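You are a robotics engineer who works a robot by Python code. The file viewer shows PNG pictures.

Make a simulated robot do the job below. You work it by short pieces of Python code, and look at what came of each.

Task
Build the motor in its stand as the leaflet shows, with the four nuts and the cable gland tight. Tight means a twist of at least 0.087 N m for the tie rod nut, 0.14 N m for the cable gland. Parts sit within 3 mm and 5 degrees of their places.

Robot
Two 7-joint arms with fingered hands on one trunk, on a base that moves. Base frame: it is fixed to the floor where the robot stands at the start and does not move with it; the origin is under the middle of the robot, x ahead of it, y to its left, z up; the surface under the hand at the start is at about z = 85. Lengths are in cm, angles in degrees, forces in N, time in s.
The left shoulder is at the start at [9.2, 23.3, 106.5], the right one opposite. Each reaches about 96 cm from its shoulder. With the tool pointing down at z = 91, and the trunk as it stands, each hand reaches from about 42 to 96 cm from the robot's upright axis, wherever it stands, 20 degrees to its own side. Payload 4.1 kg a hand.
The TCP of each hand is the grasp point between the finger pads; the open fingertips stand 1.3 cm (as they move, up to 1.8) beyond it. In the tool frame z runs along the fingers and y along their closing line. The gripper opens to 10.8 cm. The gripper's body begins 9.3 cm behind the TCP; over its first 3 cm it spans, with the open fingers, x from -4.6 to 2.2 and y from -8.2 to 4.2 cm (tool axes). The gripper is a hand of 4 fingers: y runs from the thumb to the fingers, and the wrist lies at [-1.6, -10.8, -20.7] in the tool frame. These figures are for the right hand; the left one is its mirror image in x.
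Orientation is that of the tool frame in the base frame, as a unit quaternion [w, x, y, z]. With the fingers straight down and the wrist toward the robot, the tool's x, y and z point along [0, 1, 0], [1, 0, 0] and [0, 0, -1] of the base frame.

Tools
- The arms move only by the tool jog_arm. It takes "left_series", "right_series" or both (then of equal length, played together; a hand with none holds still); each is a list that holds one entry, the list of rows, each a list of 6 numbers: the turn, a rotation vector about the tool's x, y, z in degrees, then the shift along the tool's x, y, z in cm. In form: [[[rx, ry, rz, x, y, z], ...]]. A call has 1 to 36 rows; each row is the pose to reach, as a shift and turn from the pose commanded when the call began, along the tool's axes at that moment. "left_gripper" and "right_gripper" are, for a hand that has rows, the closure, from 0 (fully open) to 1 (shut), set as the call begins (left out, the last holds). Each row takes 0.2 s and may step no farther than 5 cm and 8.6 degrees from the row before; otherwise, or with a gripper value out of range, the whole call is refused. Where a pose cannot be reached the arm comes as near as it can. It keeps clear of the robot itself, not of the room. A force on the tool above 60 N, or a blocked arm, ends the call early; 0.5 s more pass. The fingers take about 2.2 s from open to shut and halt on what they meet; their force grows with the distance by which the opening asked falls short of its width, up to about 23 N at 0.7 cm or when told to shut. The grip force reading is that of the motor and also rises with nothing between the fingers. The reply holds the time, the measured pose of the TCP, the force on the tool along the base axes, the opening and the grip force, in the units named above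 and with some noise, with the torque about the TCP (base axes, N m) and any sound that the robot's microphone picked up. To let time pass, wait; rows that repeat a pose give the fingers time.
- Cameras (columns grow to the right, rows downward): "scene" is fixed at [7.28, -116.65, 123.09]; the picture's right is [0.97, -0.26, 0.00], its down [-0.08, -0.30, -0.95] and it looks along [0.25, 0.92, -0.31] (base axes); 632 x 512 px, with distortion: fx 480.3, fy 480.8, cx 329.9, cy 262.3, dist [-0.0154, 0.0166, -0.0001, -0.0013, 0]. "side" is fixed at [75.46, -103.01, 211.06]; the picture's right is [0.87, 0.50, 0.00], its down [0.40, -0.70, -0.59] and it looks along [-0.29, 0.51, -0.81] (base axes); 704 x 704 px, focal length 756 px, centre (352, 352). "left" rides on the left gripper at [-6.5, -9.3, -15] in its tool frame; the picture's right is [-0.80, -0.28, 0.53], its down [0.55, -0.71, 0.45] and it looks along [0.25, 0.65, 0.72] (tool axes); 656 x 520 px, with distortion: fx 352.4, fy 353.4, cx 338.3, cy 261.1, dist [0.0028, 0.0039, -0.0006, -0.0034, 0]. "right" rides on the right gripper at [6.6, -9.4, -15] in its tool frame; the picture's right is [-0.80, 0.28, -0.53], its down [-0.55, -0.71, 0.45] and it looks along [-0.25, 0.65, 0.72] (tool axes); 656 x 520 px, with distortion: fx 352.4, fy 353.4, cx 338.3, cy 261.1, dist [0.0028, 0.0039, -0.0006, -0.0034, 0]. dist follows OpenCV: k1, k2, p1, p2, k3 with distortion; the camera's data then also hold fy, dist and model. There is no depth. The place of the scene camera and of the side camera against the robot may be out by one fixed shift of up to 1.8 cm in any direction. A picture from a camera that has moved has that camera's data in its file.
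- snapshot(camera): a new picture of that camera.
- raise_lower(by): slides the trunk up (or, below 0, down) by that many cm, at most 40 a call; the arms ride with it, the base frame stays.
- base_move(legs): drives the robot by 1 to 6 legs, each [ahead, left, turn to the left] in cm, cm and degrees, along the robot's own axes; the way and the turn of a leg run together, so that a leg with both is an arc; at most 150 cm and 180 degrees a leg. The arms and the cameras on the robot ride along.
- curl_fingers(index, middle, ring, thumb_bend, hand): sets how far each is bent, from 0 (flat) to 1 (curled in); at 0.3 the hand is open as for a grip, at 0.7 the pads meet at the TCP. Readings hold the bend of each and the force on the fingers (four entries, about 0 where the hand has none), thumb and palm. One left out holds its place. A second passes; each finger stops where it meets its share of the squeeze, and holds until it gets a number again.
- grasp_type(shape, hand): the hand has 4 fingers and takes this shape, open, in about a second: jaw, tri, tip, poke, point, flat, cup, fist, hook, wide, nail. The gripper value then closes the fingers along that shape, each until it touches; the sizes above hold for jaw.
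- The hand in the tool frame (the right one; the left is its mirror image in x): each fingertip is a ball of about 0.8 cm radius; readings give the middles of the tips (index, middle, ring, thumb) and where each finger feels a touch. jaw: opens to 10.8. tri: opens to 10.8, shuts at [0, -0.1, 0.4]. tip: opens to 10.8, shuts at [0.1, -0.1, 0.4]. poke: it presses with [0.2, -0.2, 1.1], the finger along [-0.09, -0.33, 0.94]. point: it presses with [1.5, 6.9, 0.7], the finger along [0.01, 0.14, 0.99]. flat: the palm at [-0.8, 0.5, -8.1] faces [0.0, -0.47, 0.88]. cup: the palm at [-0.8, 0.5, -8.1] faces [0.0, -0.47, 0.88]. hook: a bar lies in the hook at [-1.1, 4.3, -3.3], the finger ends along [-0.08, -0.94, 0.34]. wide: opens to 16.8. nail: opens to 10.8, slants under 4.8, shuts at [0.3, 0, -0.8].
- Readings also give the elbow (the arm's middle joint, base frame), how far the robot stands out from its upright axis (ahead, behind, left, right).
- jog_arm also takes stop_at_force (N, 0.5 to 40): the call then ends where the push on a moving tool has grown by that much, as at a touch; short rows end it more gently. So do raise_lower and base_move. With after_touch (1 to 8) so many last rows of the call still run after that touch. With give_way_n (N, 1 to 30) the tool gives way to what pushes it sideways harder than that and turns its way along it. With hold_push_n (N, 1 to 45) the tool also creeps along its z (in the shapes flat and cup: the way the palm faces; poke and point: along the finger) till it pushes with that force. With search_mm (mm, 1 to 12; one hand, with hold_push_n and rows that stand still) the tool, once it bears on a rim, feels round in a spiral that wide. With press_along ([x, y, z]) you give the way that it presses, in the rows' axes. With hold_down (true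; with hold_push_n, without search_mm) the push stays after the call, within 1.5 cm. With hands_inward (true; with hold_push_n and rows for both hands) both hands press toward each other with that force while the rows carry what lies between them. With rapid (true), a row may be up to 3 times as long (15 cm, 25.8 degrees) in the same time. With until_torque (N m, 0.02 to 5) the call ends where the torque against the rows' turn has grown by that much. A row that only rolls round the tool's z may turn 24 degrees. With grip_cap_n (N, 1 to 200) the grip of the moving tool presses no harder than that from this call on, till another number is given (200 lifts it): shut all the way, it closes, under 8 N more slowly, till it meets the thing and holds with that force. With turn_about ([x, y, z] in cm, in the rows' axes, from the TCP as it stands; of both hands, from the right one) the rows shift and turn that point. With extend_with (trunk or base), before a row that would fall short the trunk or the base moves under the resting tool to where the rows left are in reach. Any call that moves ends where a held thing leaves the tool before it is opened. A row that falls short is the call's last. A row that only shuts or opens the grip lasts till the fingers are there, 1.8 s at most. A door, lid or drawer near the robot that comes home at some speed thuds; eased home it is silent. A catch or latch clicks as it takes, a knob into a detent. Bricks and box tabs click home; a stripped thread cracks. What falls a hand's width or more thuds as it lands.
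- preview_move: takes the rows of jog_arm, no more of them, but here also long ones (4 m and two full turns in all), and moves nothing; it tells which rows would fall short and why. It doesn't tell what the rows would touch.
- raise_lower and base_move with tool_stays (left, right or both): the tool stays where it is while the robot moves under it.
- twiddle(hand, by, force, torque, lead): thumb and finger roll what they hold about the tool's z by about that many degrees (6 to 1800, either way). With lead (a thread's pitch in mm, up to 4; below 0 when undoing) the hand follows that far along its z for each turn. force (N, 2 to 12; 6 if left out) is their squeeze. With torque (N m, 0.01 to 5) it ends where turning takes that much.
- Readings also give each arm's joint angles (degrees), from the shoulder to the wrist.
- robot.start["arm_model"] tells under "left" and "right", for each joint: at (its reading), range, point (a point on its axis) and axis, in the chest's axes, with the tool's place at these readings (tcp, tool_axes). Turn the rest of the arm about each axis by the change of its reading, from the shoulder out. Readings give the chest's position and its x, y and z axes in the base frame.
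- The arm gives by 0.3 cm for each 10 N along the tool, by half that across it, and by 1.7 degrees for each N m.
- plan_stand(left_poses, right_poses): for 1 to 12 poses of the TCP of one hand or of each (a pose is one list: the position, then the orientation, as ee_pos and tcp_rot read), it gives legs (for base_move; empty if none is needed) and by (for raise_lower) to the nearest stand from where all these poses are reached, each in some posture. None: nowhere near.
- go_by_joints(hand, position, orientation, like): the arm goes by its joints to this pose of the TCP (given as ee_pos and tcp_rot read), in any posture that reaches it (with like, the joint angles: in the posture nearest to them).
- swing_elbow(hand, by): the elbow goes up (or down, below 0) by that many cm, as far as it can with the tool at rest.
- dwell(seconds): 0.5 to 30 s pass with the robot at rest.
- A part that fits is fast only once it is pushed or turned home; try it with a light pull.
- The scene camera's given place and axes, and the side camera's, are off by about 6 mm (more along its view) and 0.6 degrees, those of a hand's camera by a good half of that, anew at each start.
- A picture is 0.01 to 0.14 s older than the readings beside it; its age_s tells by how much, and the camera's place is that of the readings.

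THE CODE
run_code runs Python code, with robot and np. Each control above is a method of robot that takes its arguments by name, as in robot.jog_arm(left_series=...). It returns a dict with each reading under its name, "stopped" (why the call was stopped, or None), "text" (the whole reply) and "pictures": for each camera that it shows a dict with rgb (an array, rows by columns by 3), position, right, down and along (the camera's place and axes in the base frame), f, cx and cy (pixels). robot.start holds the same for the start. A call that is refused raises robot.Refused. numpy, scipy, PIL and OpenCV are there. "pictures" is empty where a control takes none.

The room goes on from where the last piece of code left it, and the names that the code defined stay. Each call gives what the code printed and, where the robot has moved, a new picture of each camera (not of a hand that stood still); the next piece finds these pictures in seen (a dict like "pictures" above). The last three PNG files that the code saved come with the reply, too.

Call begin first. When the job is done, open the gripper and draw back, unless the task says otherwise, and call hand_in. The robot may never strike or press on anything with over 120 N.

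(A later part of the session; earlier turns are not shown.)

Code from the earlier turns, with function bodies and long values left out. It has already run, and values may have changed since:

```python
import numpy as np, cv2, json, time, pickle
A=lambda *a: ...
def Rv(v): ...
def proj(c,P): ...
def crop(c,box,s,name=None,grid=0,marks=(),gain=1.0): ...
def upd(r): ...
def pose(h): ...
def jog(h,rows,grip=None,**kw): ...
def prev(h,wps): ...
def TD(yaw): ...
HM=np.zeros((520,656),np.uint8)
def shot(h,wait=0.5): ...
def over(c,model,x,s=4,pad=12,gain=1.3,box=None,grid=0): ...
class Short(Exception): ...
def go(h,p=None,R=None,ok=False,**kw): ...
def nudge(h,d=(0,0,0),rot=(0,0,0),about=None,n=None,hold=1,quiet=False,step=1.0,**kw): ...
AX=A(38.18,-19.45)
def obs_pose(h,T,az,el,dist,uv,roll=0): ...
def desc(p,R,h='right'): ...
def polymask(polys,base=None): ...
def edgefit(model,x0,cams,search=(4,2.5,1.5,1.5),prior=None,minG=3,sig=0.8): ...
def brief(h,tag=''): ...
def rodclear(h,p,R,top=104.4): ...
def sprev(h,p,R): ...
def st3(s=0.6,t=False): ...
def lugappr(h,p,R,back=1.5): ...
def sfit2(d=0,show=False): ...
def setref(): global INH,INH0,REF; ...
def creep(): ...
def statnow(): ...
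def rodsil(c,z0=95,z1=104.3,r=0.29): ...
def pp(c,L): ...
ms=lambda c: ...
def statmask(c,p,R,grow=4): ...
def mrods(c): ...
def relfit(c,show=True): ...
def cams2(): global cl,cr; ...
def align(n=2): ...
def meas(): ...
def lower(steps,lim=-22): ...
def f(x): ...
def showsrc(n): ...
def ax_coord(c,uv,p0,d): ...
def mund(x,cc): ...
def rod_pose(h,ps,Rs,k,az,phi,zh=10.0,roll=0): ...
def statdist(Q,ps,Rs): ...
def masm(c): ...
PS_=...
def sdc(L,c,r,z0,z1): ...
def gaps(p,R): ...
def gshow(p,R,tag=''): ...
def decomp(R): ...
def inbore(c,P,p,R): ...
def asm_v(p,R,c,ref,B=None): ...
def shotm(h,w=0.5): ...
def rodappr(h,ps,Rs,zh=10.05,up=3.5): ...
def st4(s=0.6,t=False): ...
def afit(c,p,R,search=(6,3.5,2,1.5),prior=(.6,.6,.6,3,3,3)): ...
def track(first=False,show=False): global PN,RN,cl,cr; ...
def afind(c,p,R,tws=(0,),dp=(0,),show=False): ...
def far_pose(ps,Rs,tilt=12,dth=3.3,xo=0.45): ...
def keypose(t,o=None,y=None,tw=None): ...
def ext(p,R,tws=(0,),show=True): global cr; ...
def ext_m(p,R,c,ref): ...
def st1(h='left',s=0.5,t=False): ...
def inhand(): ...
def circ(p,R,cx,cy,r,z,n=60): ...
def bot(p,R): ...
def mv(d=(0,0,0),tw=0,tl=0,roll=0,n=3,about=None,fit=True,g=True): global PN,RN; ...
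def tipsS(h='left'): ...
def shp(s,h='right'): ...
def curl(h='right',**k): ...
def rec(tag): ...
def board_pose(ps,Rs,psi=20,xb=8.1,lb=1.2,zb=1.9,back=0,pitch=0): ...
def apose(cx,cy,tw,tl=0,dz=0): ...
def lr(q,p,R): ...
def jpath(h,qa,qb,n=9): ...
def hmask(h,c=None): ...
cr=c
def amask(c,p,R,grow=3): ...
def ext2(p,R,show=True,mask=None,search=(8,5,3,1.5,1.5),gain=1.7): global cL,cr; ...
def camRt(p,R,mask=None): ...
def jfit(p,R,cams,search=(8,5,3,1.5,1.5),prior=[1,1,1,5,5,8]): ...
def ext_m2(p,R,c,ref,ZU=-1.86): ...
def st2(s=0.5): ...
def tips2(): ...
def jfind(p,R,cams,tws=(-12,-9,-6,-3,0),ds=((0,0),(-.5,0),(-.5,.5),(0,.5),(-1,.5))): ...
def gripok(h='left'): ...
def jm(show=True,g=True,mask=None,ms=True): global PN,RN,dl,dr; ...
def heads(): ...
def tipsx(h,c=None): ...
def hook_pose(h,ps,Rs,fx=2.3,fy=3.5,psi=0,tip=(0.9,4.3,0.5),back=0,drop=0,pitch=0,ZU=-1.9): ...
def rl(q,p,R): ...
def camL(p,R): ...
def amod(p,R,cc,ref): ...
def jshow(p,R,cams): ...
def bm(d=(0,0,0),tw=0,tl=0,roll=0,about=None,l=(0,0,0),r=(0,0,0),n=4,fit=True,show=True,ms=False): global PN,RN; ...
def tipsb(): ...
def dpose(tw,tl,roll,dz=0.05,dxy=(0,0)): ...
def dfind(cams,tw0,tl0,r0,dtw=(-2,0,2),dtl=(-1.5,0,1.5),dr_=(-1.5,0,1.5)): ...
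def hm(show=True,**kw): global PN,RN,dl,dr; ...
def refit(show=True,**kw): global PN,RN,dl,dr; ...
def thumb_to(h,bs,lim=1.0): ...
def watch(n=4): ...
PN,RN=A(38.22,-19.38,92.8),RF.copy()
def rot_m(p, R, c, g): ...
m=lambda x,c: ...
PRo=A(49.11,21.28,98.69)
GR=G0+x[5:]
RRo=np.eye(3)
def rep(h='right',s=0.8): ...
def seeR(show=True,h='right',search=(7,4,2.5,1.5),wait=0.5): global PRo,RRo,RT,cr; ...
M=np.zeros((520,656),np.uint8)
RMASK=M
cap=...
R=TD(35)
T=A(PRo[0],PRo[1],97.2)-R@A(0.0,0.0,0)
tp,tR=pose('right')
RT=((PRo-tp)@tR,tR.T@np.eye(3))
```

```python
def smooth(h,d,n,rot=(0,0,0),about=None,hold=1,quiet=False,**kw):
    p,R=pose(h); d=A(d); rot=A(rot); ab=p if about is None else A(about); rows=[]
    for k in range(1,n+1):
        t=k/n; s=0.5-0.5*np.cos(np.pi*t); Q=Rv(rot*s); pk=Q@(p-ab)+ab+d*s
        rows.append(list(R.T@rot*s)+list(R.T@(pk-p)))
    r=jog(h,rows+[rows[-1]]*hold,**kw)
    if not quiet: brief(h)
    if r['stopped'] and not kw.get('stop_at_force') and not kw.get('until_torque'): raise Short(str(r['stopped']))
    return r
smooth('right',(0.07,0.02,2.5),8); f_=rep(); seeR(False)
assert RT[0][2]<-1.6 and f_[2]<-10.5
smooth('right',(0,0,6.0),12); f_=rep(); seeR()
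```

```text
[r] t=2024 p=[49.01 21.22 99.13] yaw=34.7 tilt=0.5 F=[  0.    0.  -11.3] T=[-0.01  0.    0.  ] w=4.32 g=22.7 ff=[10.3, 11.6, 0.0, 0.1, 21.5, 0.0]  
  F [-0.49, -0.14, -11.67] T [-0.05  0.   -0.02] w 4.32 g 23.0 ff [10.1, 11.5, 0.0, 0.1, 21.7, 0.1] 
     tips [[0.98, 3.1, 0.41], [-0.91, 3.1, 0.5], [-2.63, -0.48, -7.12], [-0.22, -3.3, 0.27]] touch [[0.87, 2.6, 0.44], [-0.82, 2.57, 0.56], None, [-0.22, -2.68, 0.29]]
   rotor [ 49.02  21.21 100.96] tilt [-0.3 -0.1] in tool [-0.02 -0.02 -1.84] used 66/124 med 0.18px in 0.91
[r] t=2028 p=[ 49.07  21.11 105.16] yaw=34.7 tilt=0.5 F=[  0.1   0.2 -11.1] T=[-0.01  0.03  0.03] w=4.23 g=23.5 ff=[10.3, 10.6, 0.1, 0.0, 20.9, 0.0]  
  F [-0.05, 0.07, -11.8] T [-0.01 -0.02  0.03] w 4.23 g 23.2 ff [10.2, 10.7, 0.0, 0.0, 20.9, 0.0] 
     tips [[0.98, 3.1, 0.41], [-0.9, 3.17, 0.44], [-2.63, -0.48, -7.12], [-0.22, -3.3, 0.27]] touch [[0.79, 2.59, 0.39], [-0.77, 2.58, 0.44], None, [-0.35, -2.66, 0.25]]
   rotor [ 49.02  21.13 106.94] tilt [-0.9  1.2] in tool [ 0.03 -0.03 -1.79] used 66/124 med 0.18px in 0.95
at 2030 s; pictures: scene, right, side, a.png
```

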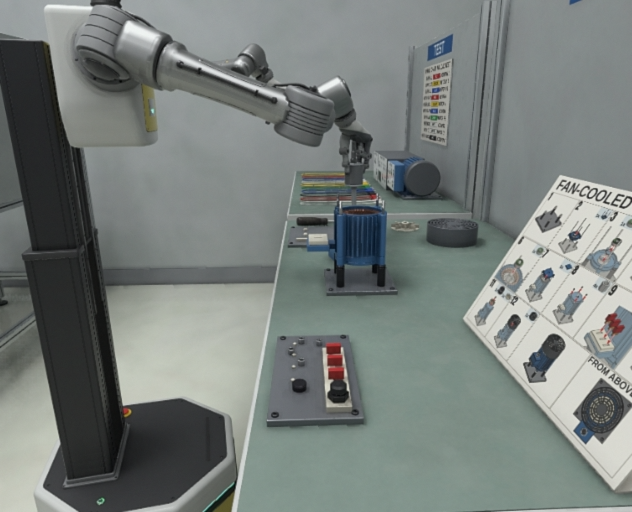

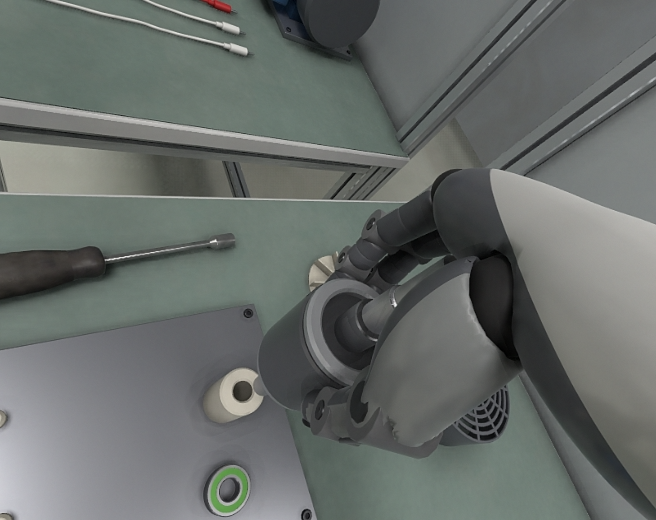

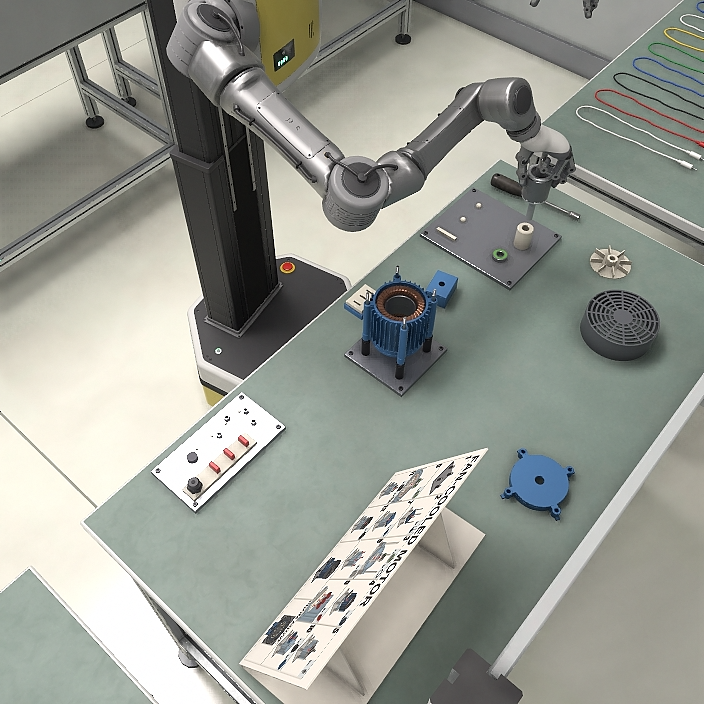

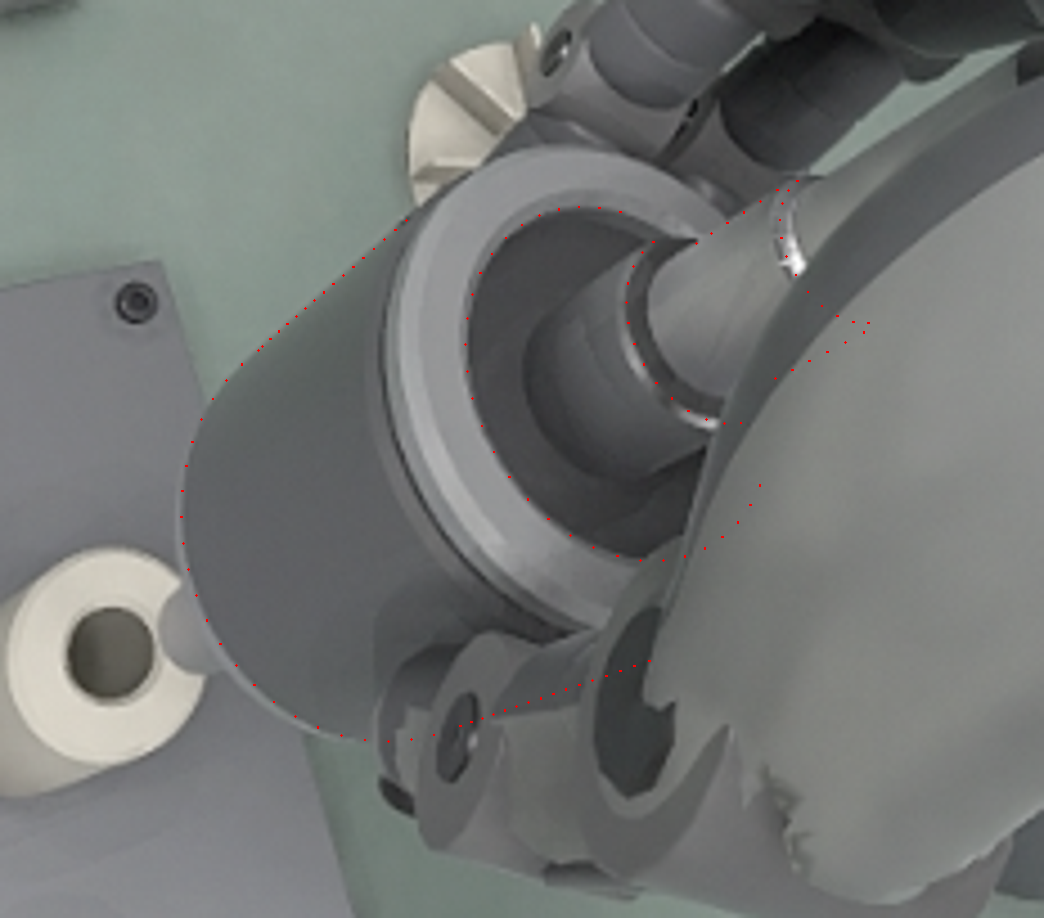

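```python
p,R=pose('right')
smooth('right',A(42,-4,116)-p,30); f_=rep(); seeR(False)
assert RT[0][2]<-1.0
p,R=pose('right')
smooth('right',A(38.22,-19.38,116)-p,20); f_=rep(); seeR(False)
c=cr; mk=[proj(c,a) for a,b in rot_m(PRo,RRo,c,GR)]+[(proj(c,a),(0,255,0)) for a,b in asm_v(PN,RN,c,(PN,RN))]
crop(c,(100,230,420,520),3.5,'a.png',gain=1.5,marks=mk,grid=20)
```

```text
[r] t=2037 p=[ 42.02  -4.06 115.96] yaw=34.6 tilt=0.3 F=[ -0.3   0.3 -12.5] T=[-0.05 -0.01  0.  ] w=4.22 g=23.0 ff=[12.3, 11.0, 0.0, 0.1, 21.8, 0.0]  
  F [-0.2, 0.13, -12.09] T [ 0.02  0.01 -0.01] w 4.17 g 22.3 ff [11.3, 11.3, 0.0, 0.1, 21.3, 0.1] 
     tips [[0.86, 3.13, 0.49], [-0.93, 3.01, 0.54], [-2.63, -0.48, -7.12], [-0.22, -3.3, 0.27]] touch [[0.82, 2.73, 0.44], [-0.73, 2.49, 0.51], None, [-0.18, -2.65, 0.29]]
   rotor [ 41.82  -3.91 117.45] tilt [-0.9  4.9] in tool [ 0.24 -0.09 -1.49] used 53/124 med 0.31px in 0.72
[r] t=2044 p=[ 38.26 -19.27 115.92] yaw=34.6 tilt=0.3 F=[ -0.1  -0.1 -13. ] T=[ 0.02 -0.01 -0.01] w=4.21 g=23.0 ff=[11.4, 9.7, 0.0, 0.0, 20.9, 0.0]  
  F [0.24, -0.08, -12.13] T [ 0.02  0.   -0.06] w 4.09 g 22.2 ff [10.5, 10.4, 0.1, 0.0, 19.8, 0.0] 
     tips [[1.02, 3.09, 0.53], [-0.9, 2.95, 0.43], [-2.63, -0.48, -7.12], [-0.22, -3.3, 0.27]] touch [[0.95, 2.64, 0.49], [-0.72, 2.48, 0.41], None, [-0.21, -2.8, 0.26]]
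   rotor [ 38.04 -19.01 117.07] tilt [-0.8  6.8] in tool [ 0.34 -0.04 -1.14] used 76/124 med 0.19px in 0.83
at 2045 s; pictures: scene, right, side, a.png
```

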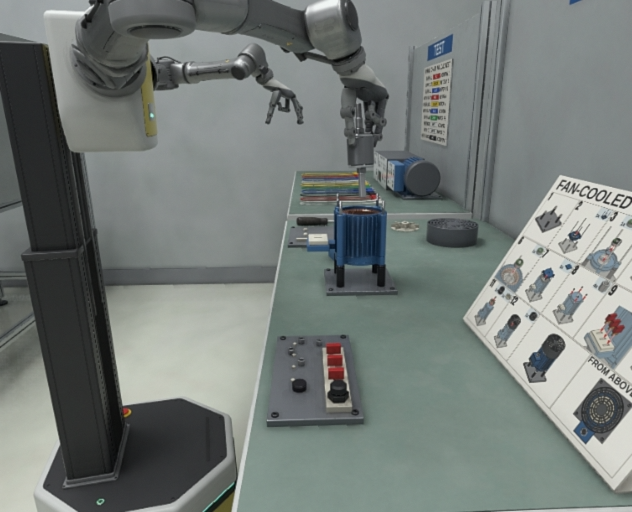

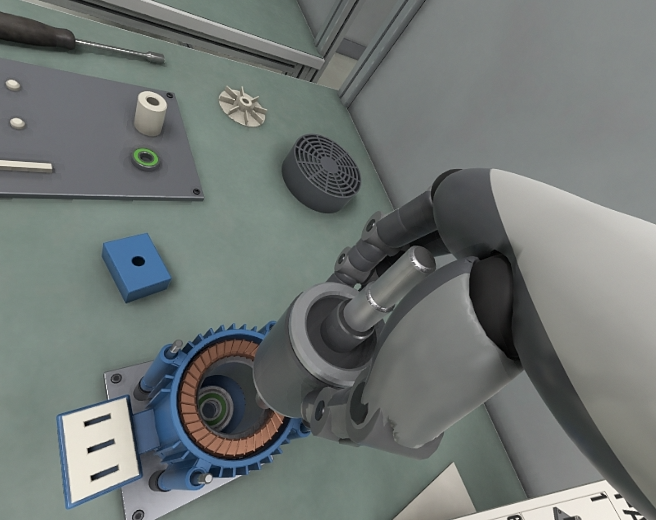

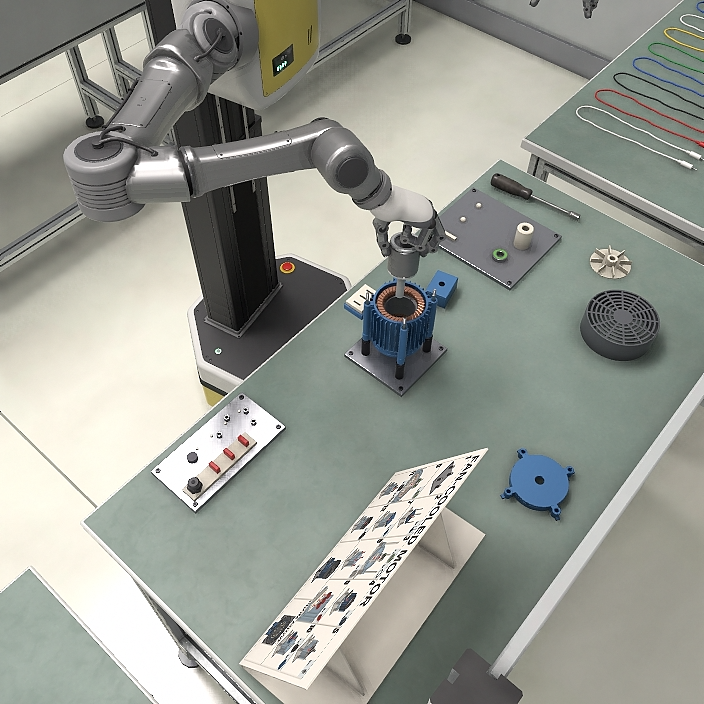

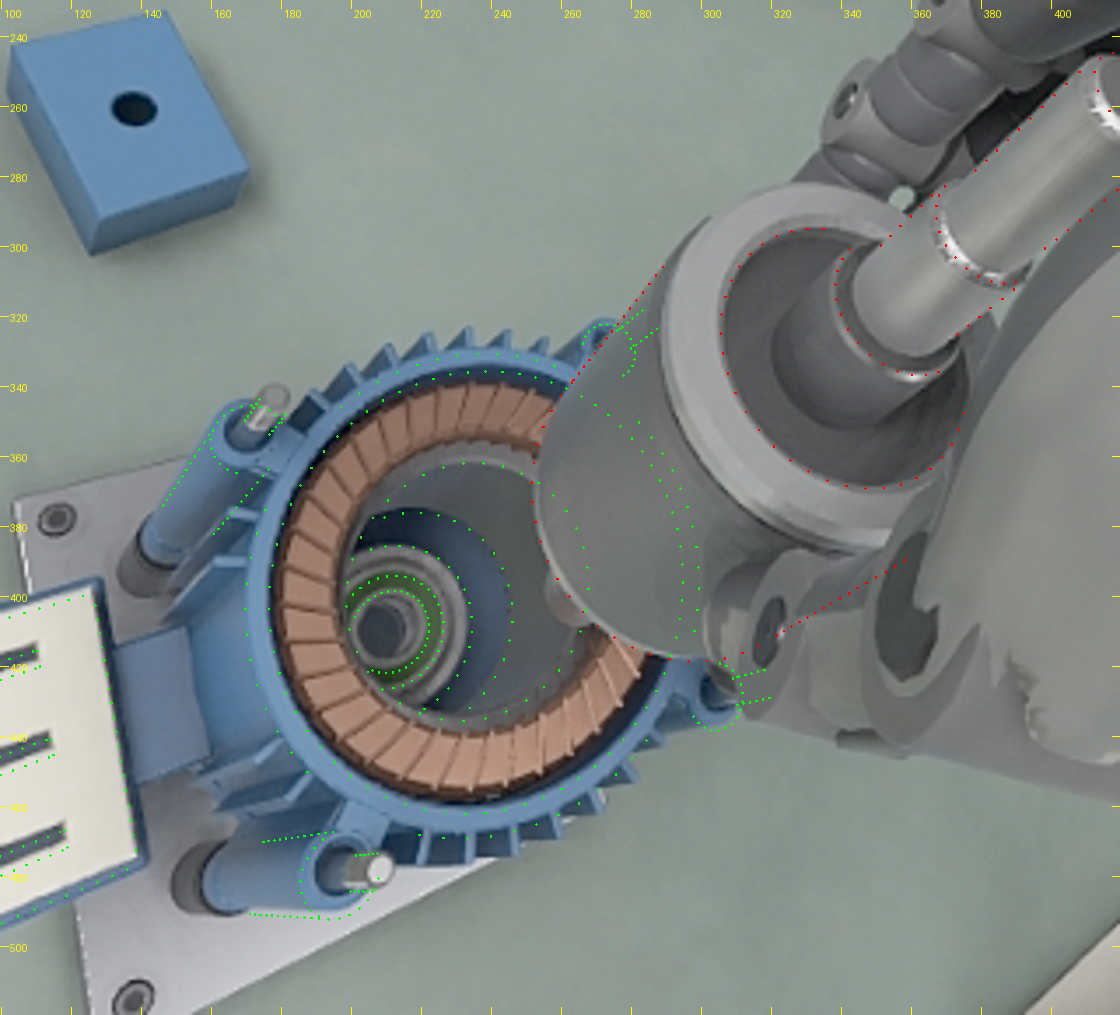

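```python
def rmask(c,p,R,pad=4):
    P=np.vstack([circ(p+R[:,2]*z,r_,24,R) for z,r_ in ((0,2.75),(-6.4,2.75))]); u=proj(c,P)
    M=np.zeros(c['rgb'].shape[:2],np.uint8); cv2.fillConvexPoly(M,cv2.convexHull(u.astype(np.int32)),1)
    P=np.vstack([circ(p+R[:,2]*z,0.8,12,R) for z in (6.4,-12.6)]); cv2.fillConvexPoly(M,cv2.convexHull(proj(c,P).astype(np.int32)),1)
    return cv2.dilate(M,np.ones((2*pad+1,2*pad+1),np.uint8))
def relS(c=None,show=True):
    global PS_,RS_
    c=dict(cr if c is None else c); c['mask']=np.maximum(RMASK,rmask(c,PRo,RRo)); c['vpos']=c['position'].copy()
    PS_,RS_,inf=afit(c,PN,RN,search=(7,4,2,1.5),prior=(.4,.4,.2,.5,.5,1))
    e=lambda z:((PRo+RRo[:,2]*z-PS_)@RS_@RN.T)
    print('   stator',PS_.round(2),np.degrees(RS_[:2,2]).round(1),inf,'\n   rel core bottom',e(-5.8).round(2),'shaft end',e(-12.5).round(2),'top',e(0).round(2))
    if show:
        mk=[proj(c,a) for a,b in rot_m(PRo,RRo,c,GR)]+[(proj(c,a),(0,255,0)) for a,b in asm_v(PS_,RS_,c,(PS_,RS_))]
        crop(c,(120,200,460,520),3.2,'a.png',gain=1.5,marks=mk,grid=20)
    return e
e=relS(show=False)
def align(ztop,n,**kw):
    # bring the rotor upright, with its end ring top on the stator axis at height ztop (stator frame)
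    ax=np.cross(RRo[:,2],RS_[:,2]); rot=np.degrees(ax)
    return smooth('right',PS_+RS_[:,2]*ztop-PRo,n,rot=rot,about=PRo,**kw)
align(16.2,14); f_=rep(); seeR(False); e=relS()
```

```text
stator [ 38.24 -19.25  92.79] [0.2 0. ] used 408/524 med 0.21px in 0.84 
   rel core bottom [-0.17 -0.46 18.51] shaft end [-0.05 -1.26 11.86] top [-0.27  0.23 24.27]
[r] t=2049 p=[ 38.64 -19.53 107.92] yaw=34.7 tilt=6.6 F=[ -0.3   0.4 -12.2] T=[-0.02  0.02 -0.01] w=4.1 g=21.6 ff=[11.1, 9.8, 0.1, 0.0, 20.8, 0.0]  
  F [0.3, -0.25, -11.79] T [-0.05 -0.03  0.  ] w 4.1 g 21.9 ff [11.1, 9.9, 0.0, 0.0, 20.8, 0.1] 
     tips [[1.02, 3.09, 0.53], [-0.82, 2.87, 0.43], [-2.63, -0.48, -7.12], [-0.22, -3.3, 0.27]] touch [[1.0, 2.57, 0.33], [-0.62, 2.54, 0.5], None, [-0.16, -2.81, 0.29]]
   rotor [ 38.25 -19.27 109.03] tilt [-1.2  1.4] in tool [ 0.51 -0.11 -1.07] used 81/124 med 0.26px in 0.81
   stator [ 38.29 -19.39  92.89] [-0.2  0. ] used 278/481 med 0.21px in 0.87 
   rel core bottom [ 0.12 -0.03 10.35] shaft end [ 0.23 -0.2   3.65] top [ 0.01  0.11 16.15]
at 2050 s; pictures: scene, right, side, a.png
```

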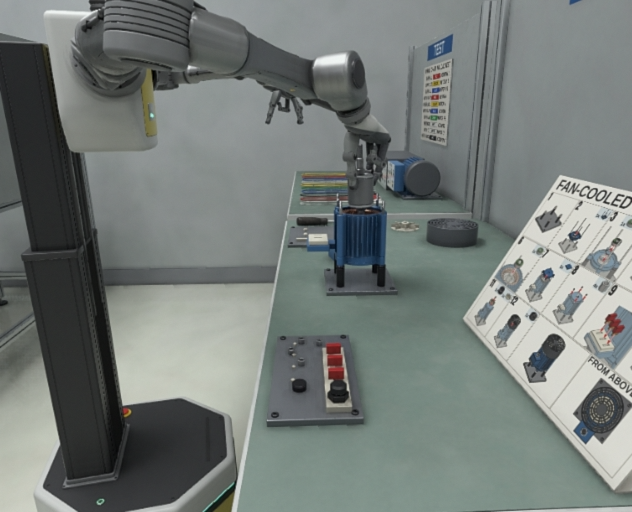

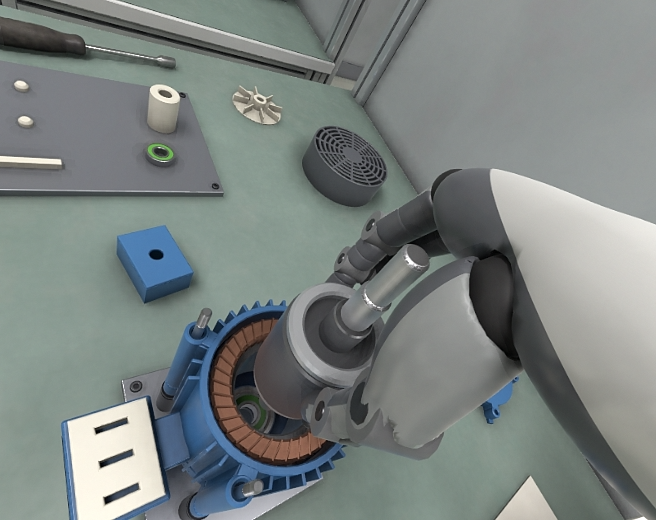

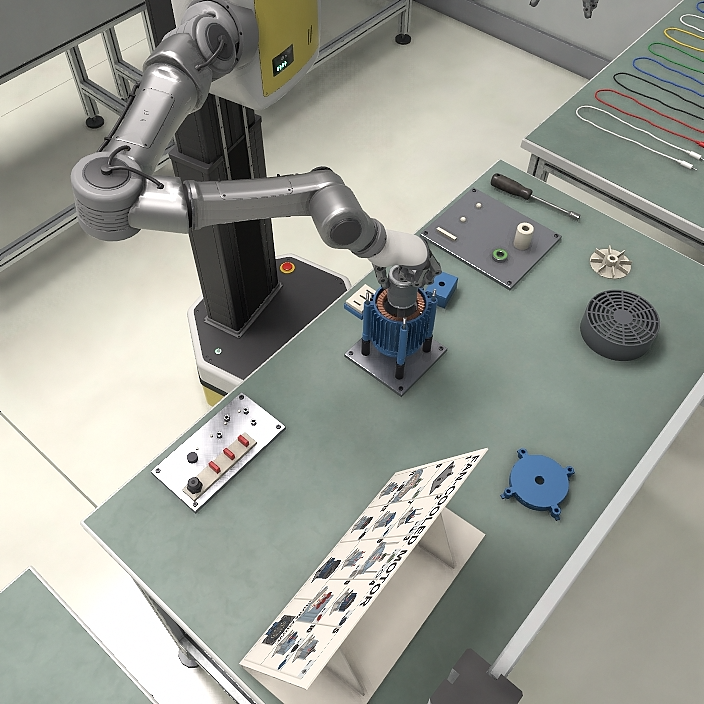

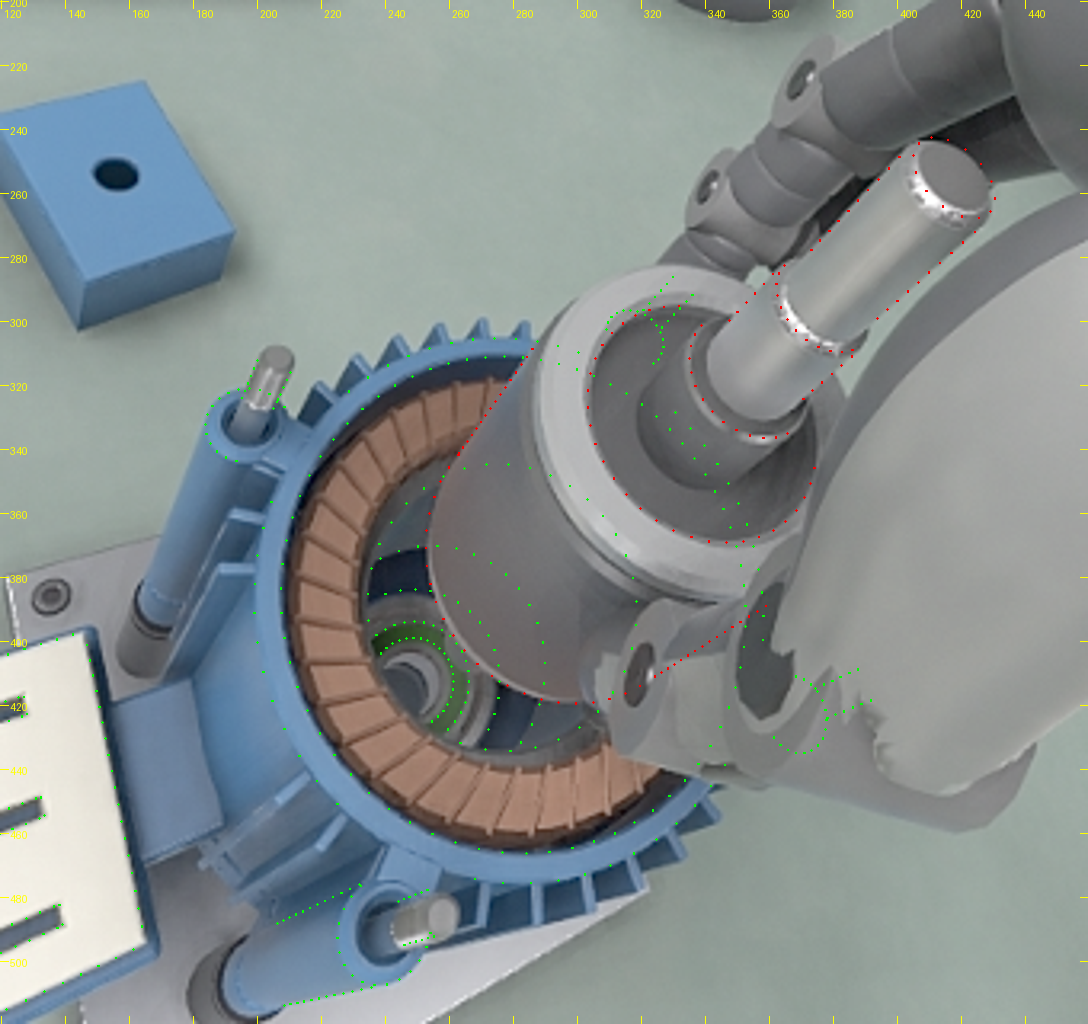

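```python
align(13.9,7); f_=rep(s=0.5); seeR(False); e=relS()
```

```text
[r] t=2052 p=[ 38.48 -19.48 105.66] yaw=34.6 tilt=8.7 F=[ -0.9   0.3 -12.1] T=[-0.05 -0.02  0.03] w=4.11 g=22.0 ff=[10.3, 9.0, 0.1, 0.0, 19.2, 0.0]  
  F [0.17, 0.15, -12.35] T [-0.02 -0.01 -0.01] w 4.13 g 21.9 ff [11.1, 8.8, 0.0, 0.0, 19.8, 0.1] 
     tips [[1.02, 3.09, 0.53], [-0.86, 2.91, 0.5], [-2.63, -0.48, -7.12], [-0.22, -3.3, 0.27]] touch [[0.85, 2.59, 0.34], [-0.69, 2.44, 0.49], None, [-0.22, -2.83, 0.35]]
   rotor [ 38.1  -19.25 106.78] tilt [-0.2  0.7] in tool [ 0.57 -0.12 -1.05] used 82/124 med 0.26px in 0.80
   stator [ 38.22 -19.26  92.89] [-0.3 -0.2] used 242/473 med 0.19px in 0.91 
   rel core bottom [-0.06 -0.02  8.09] shaft end [-0.07 -0.13  1.39] top [-0.05  0.07 13.89]
at 2053 s; pictures: scene, right, side, a.png
```

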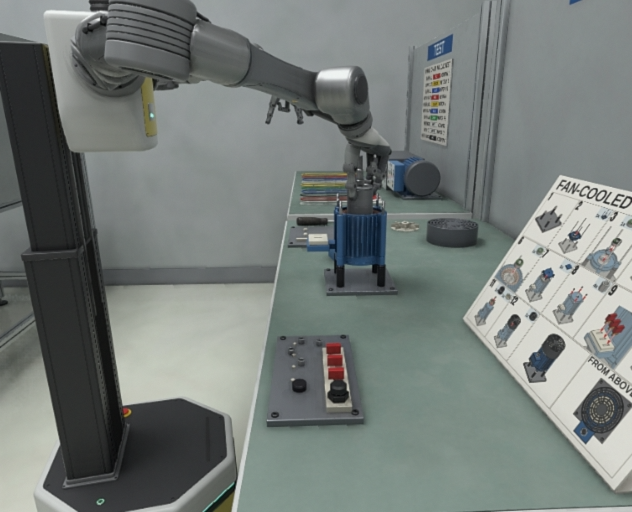

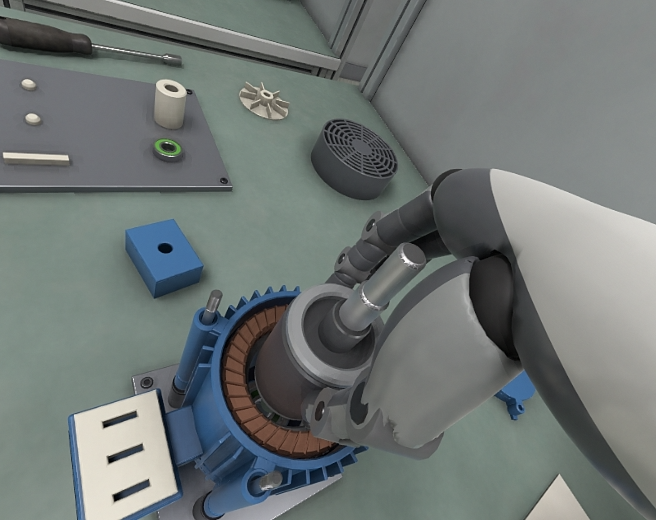

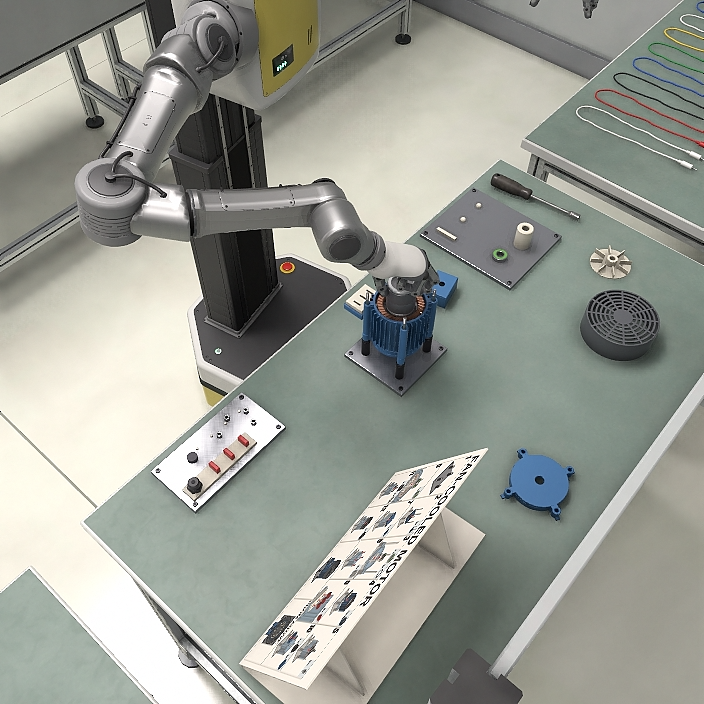

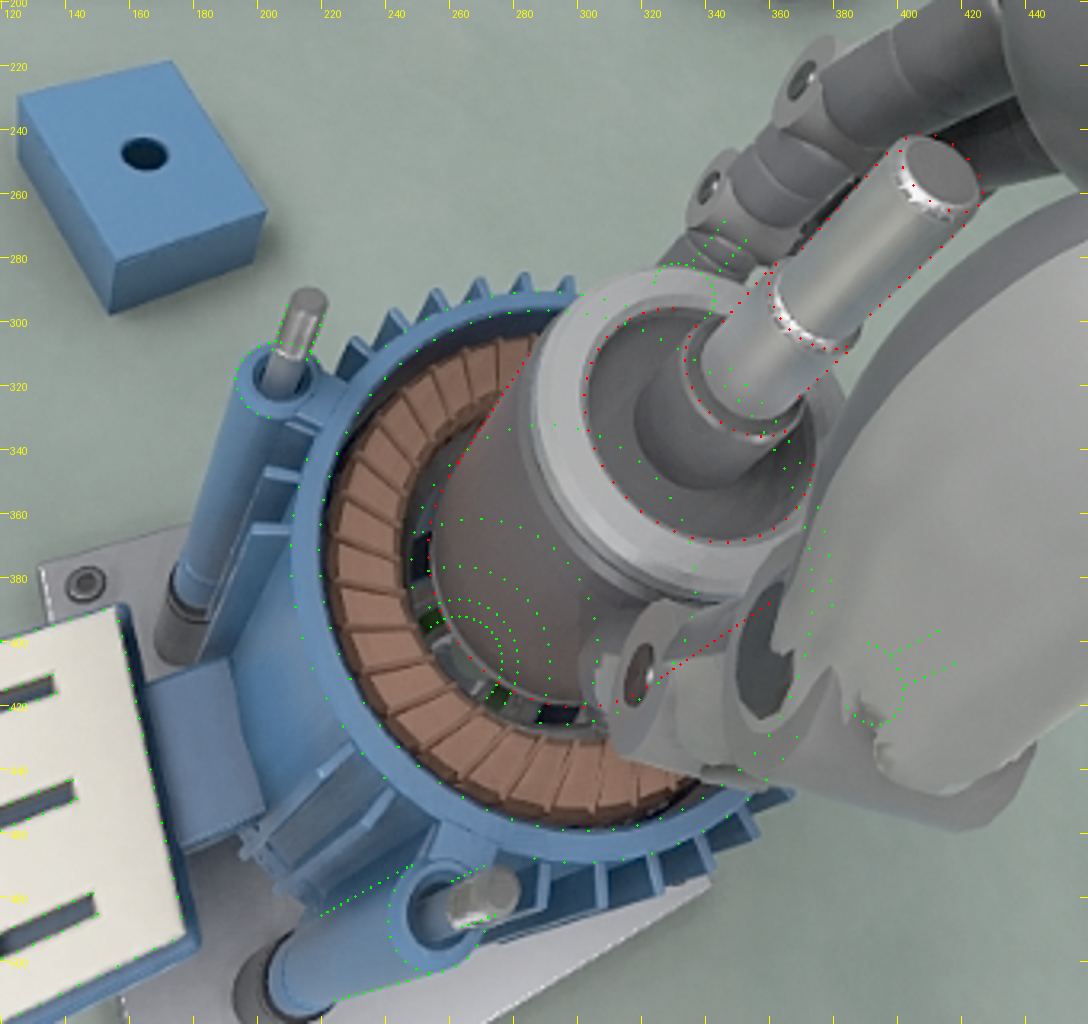

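```python
align(11.4,10,stop_at_force=5); f_=rep(s=0.5); seeR(False); e=relS()
```

```text
[r] t=2056 p=[ 38.47 -19.43 103.2 ] yaw=34.8 tilt=9.3 F=[ -0.9   0.  -12. ] T=[-0.08  0.07 -0.02] w=4.13 g=21.2 ff=[11.2, 8.6, 0.1, 0.0, 20.2, 0.0]  
  F [-0.7, -0.27, -12.26] T [-0.09  0.05  0.03] w 4.1 g 21.2 ff [11.4, 8.6, 0.0, 0.0, 20.3, 0.0] 
     tips [[1.02, 3.09, 0.53], [-0.86, 2.91, 0.5], [-2.63, -0.48, -7.12], [-0.22, -3.3, 0.27]] touch [[0.82, 2.66, 0.43], [-0.7, 2.41, 0.51], None, [-0.24, -2.77, 0.34]]
   rotor [ 38.23 -19.29 104.3 ] tilt [-0.3 -0.7] in tool [ 0.41 -0.05 -1.04] used 79/124 med 0.36px in 0.76
   stator [ 38.24 -19.3   92.94] [-0.3 -0.1] used 235/463 med 0.17px in 0.91 
   rel core bottom [0.05 0.09 5.56] shaft end [ 0.04  0.15 -1.14] top [ 0.06  0.03 11.36]
at 2057 s; pictures: scene, right, side, a.png
```

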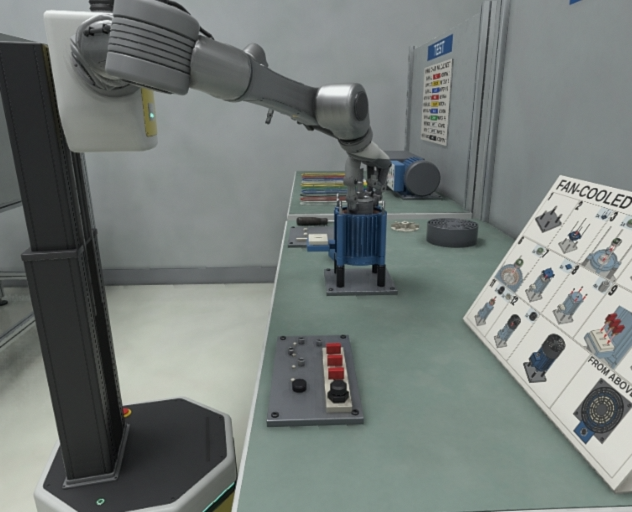

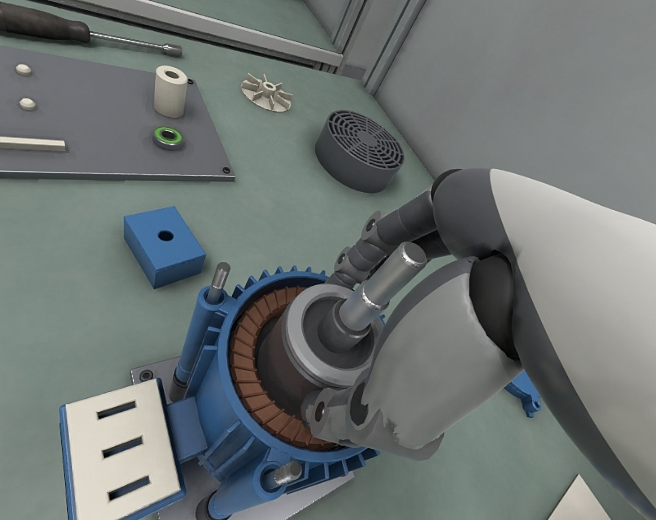

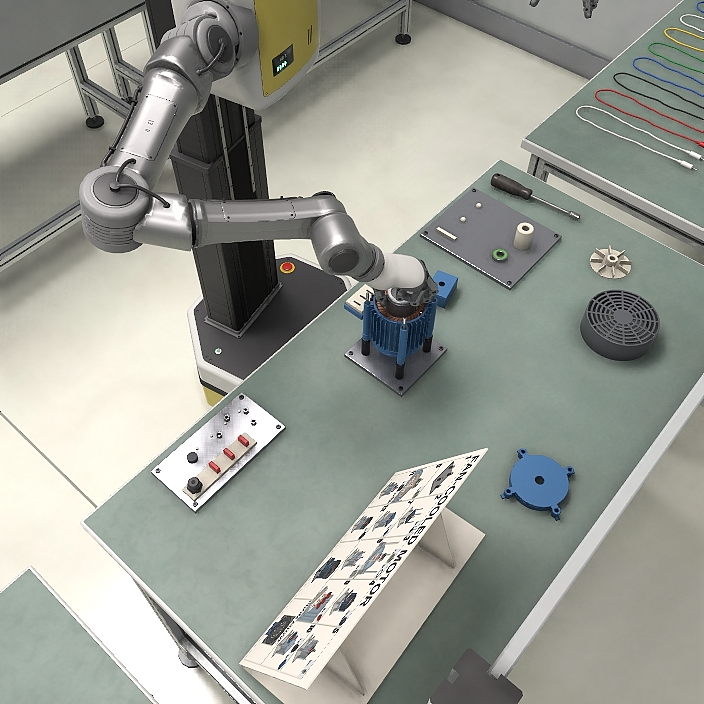

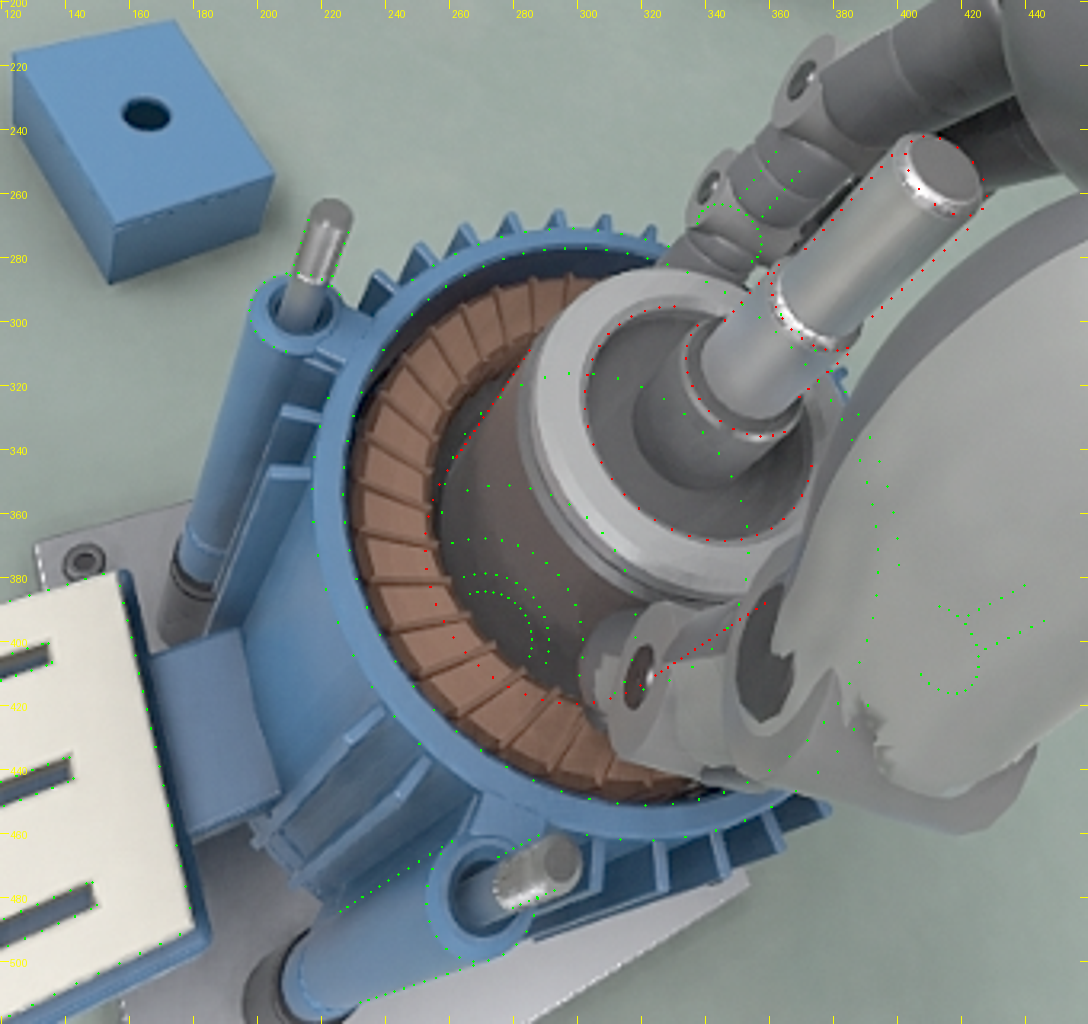

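```python
r=nudge('right',(0,0,-2.0),n=10,stop_at_force=3); f_=rep(s=0.5); seeR(False); e=relS()
```

```text
[r] t=2058 p=[ 38.59 -19.66 103.02] yaw=34.6 tilt=9.2 F=[-2.3 -4.5 -0.1] T=[ 0.04 -0.01 -0.01] w=1.98 g=18.9 ff=[4.5, 0.0, 0.0, 0.0, 9.1, 0.1] STOP:stopped in row 5 (right hand): the force on the tool changed by as much as was asked 
  F [-1.66, -4.05, 0.32] T [-0.03  0.02 -0.01] w 1.42 g 3.3 ff [1.6, 0.0, 0.0, 0.0, 4.3, 0.0] 
     tips [[0.82, 1.24, 0.37], [-0.98, 0.86, 0.2], [-2.6, -0.35, -7.13], [-0.01, -1.31, 0.2]] touch [[0.81, 0.69, 0.28], None, None, [0.3, -0.72, 0.21]]
   rotor [ 38.46 -19.21 103.71] tilt [-4.5 -0.5] in tool [ 0.36  0.1  -0.78] used 60/124 med 0.36px in 0.65
   stator [ 38.3  -19.3   92.98] [-0.3 -0.2] used 237/459 med 0.19px in 0.89 
   rel core bottom [0.63 0.15 4.95] shaft end [ 1.13  0.19 -1.73] top [ 0.21  0.12 10.73]
at 2060 s; pictures: scene, right, side, a.png
```

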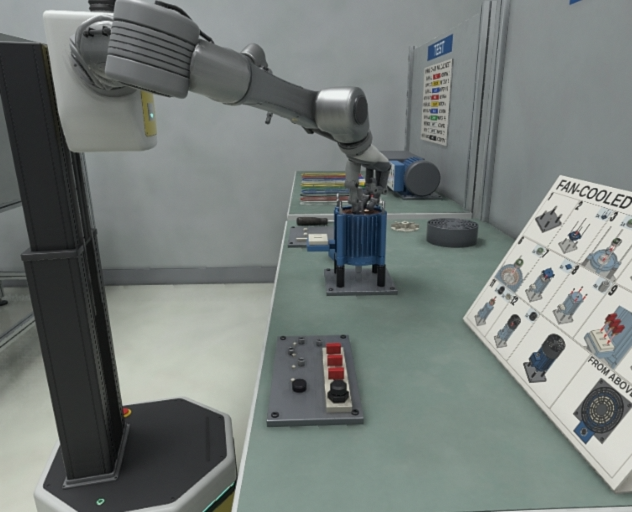

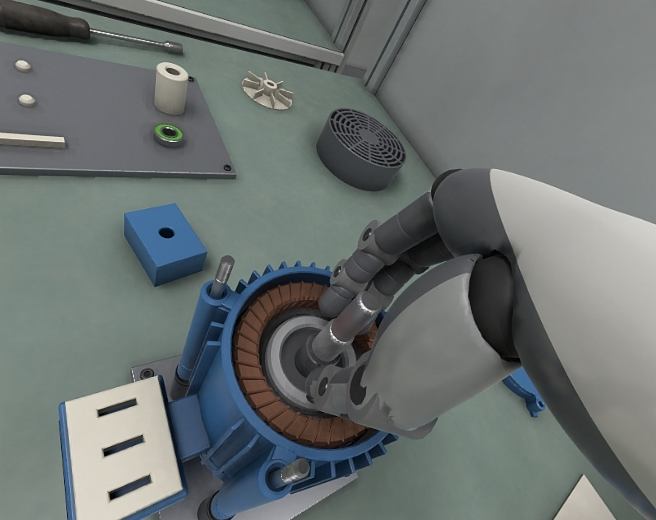

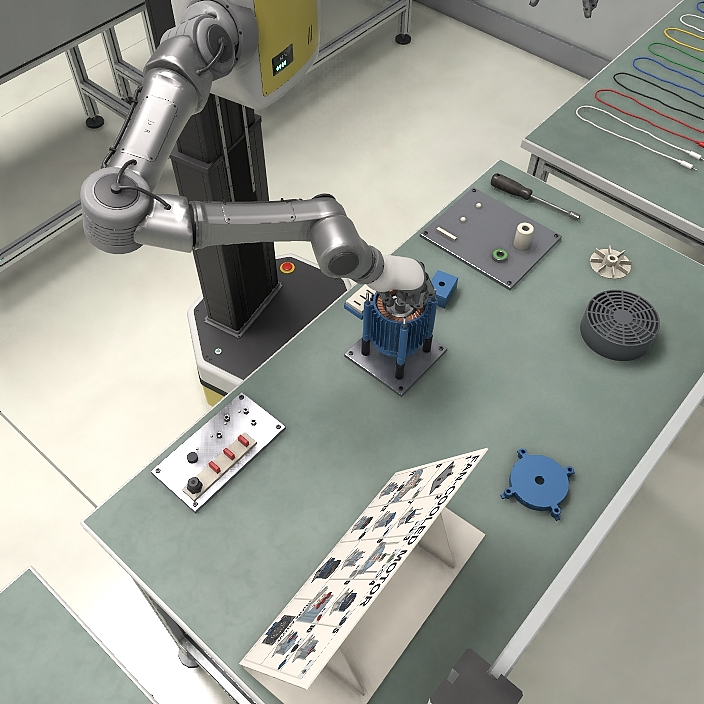

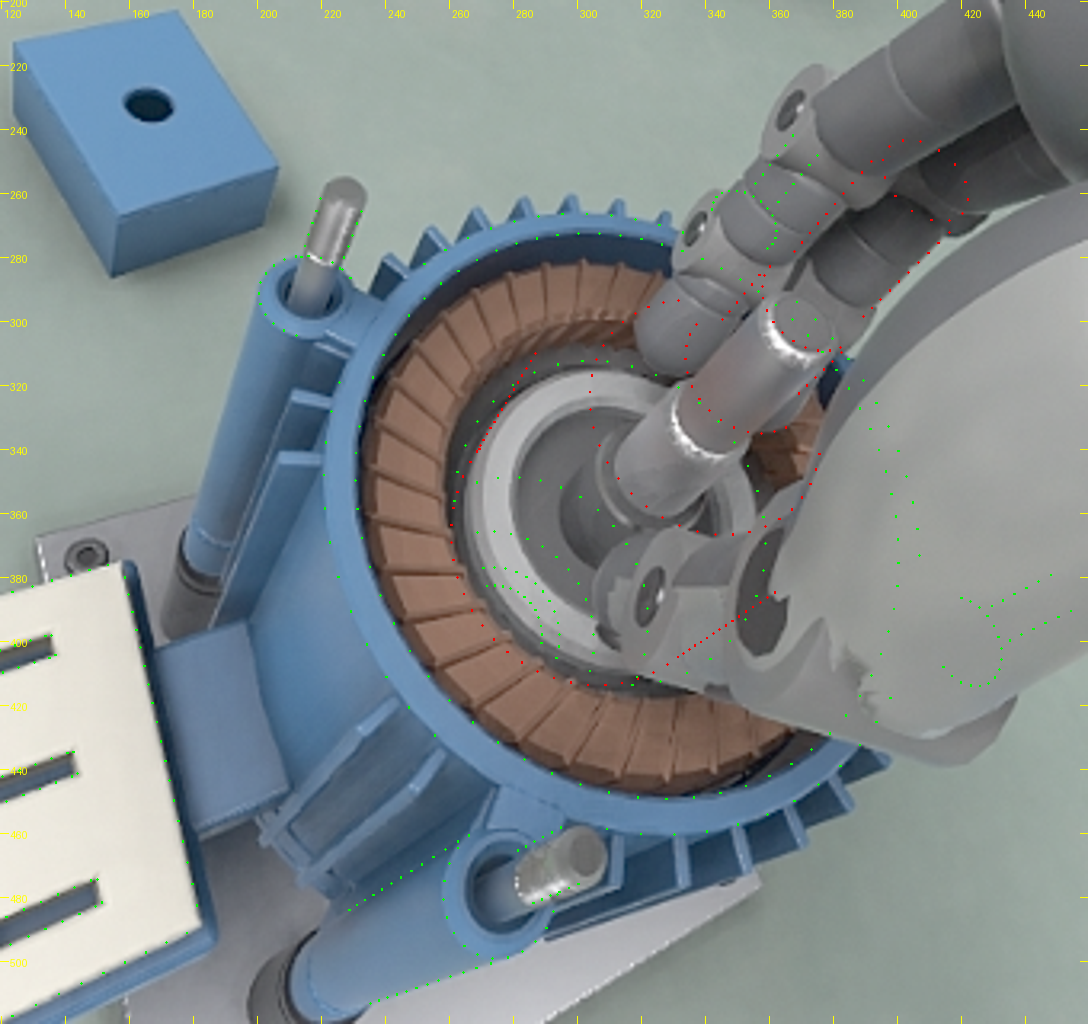

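```python
jog('right',[[0]*6]*2,grip=0.55); rep()
nudge('right',(0,0,8),n=6)
p,R=obs_pose('right',A(*AX,102),200,50,24,(190,330)); desc(p,R); go('right',p,R,grip=0.0)
def seeAll(p,h='right',mask=None,show=True):
    global PS_,RS_
    c=shot(h); c['mask']=HM if mask is None else mask; c['vpos']=c['position'].copy()
    c2=dict(c); c2['mask']=np.maximum(c['mask'],rmask(c,p,np.eye(3)))
    PS_,RS_,inf=afit(c2,PN,RN,search=(7,4,2,1.5),prior=(.4,.4,.2,.5,.5,1)); return c,inf
c,inf=seeAll(PN+A(0,0,7.95)); print(PS_,inf)
p0=PS_+RS_[:,2]*7.95
m=lambda x,cc:rot_m(p0+x[:3],Rv([x[3],x[4],0])@RS_,cc,GR)[:-3]
x,inf=edgefit(m,np.zeros(5),[c],search=(7,4,2.5,1.5),prior=[.2,.2,.6,1,1]); print('rotor top in stator frame',((p0+x[:3]-PS_)@RS_).round(2),x[3:].round(2),inf)
over(c,m,x,5,pad=55).save('a.png')
```

```text
F [0.11, -0.05, 1.12] T [-0.08  0.02  0.01] w 4.84 g 0.0 ff [0.0, 0.0, 0.1, 0.1, 1.3, 0.0] 
     tips [[0.91, 3.12, 0.49], [-0.88, 3.25, 0.32], [-2.73, -0.79, -6.0], [-0.32, -3.17, 0.26]] touch [None, None, None, [-0.92, -3.41, 1.27]]
[r] t=2064 p=[ 38.63 -19.5  110.5 ] yaw=34.7 tilt=9.3 F=[-0.3  0.4 -0.5] T=[-0.03 -0.02  0.  ] w=4.74 g=0.0 ff=[0.0, 0.0, 0.0, 0.0, 0.0, 0.0]  
  tcp [ 38.29 -26.04 109.34] yaw 22 tilt 19 wrist [ 23.19 -33.72 125.48] cam [ 23.68 -24.73 120.39]
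[r] t=2066 p=[ 38.13 -26.06 109.49] yaw=21.4 tilt=18.8 F=[ 0.5 -0.1 -0.1] T=[0.02 0.   0.02] w=10.7 g=0.1 ff=[0.0, 0.0, 0.0, 0.0, 0.1, 0.1]  
[ 38.13 -19.33  92.9 ] used 225/417 med 0.21px in 0.88
rotor top in stator frame [0.1  0.06 7.49] [-0.44  0.89] used 90/102 med 0.26px in 0.82
at 2066 s; pictures: scene, right, side, a.png
```

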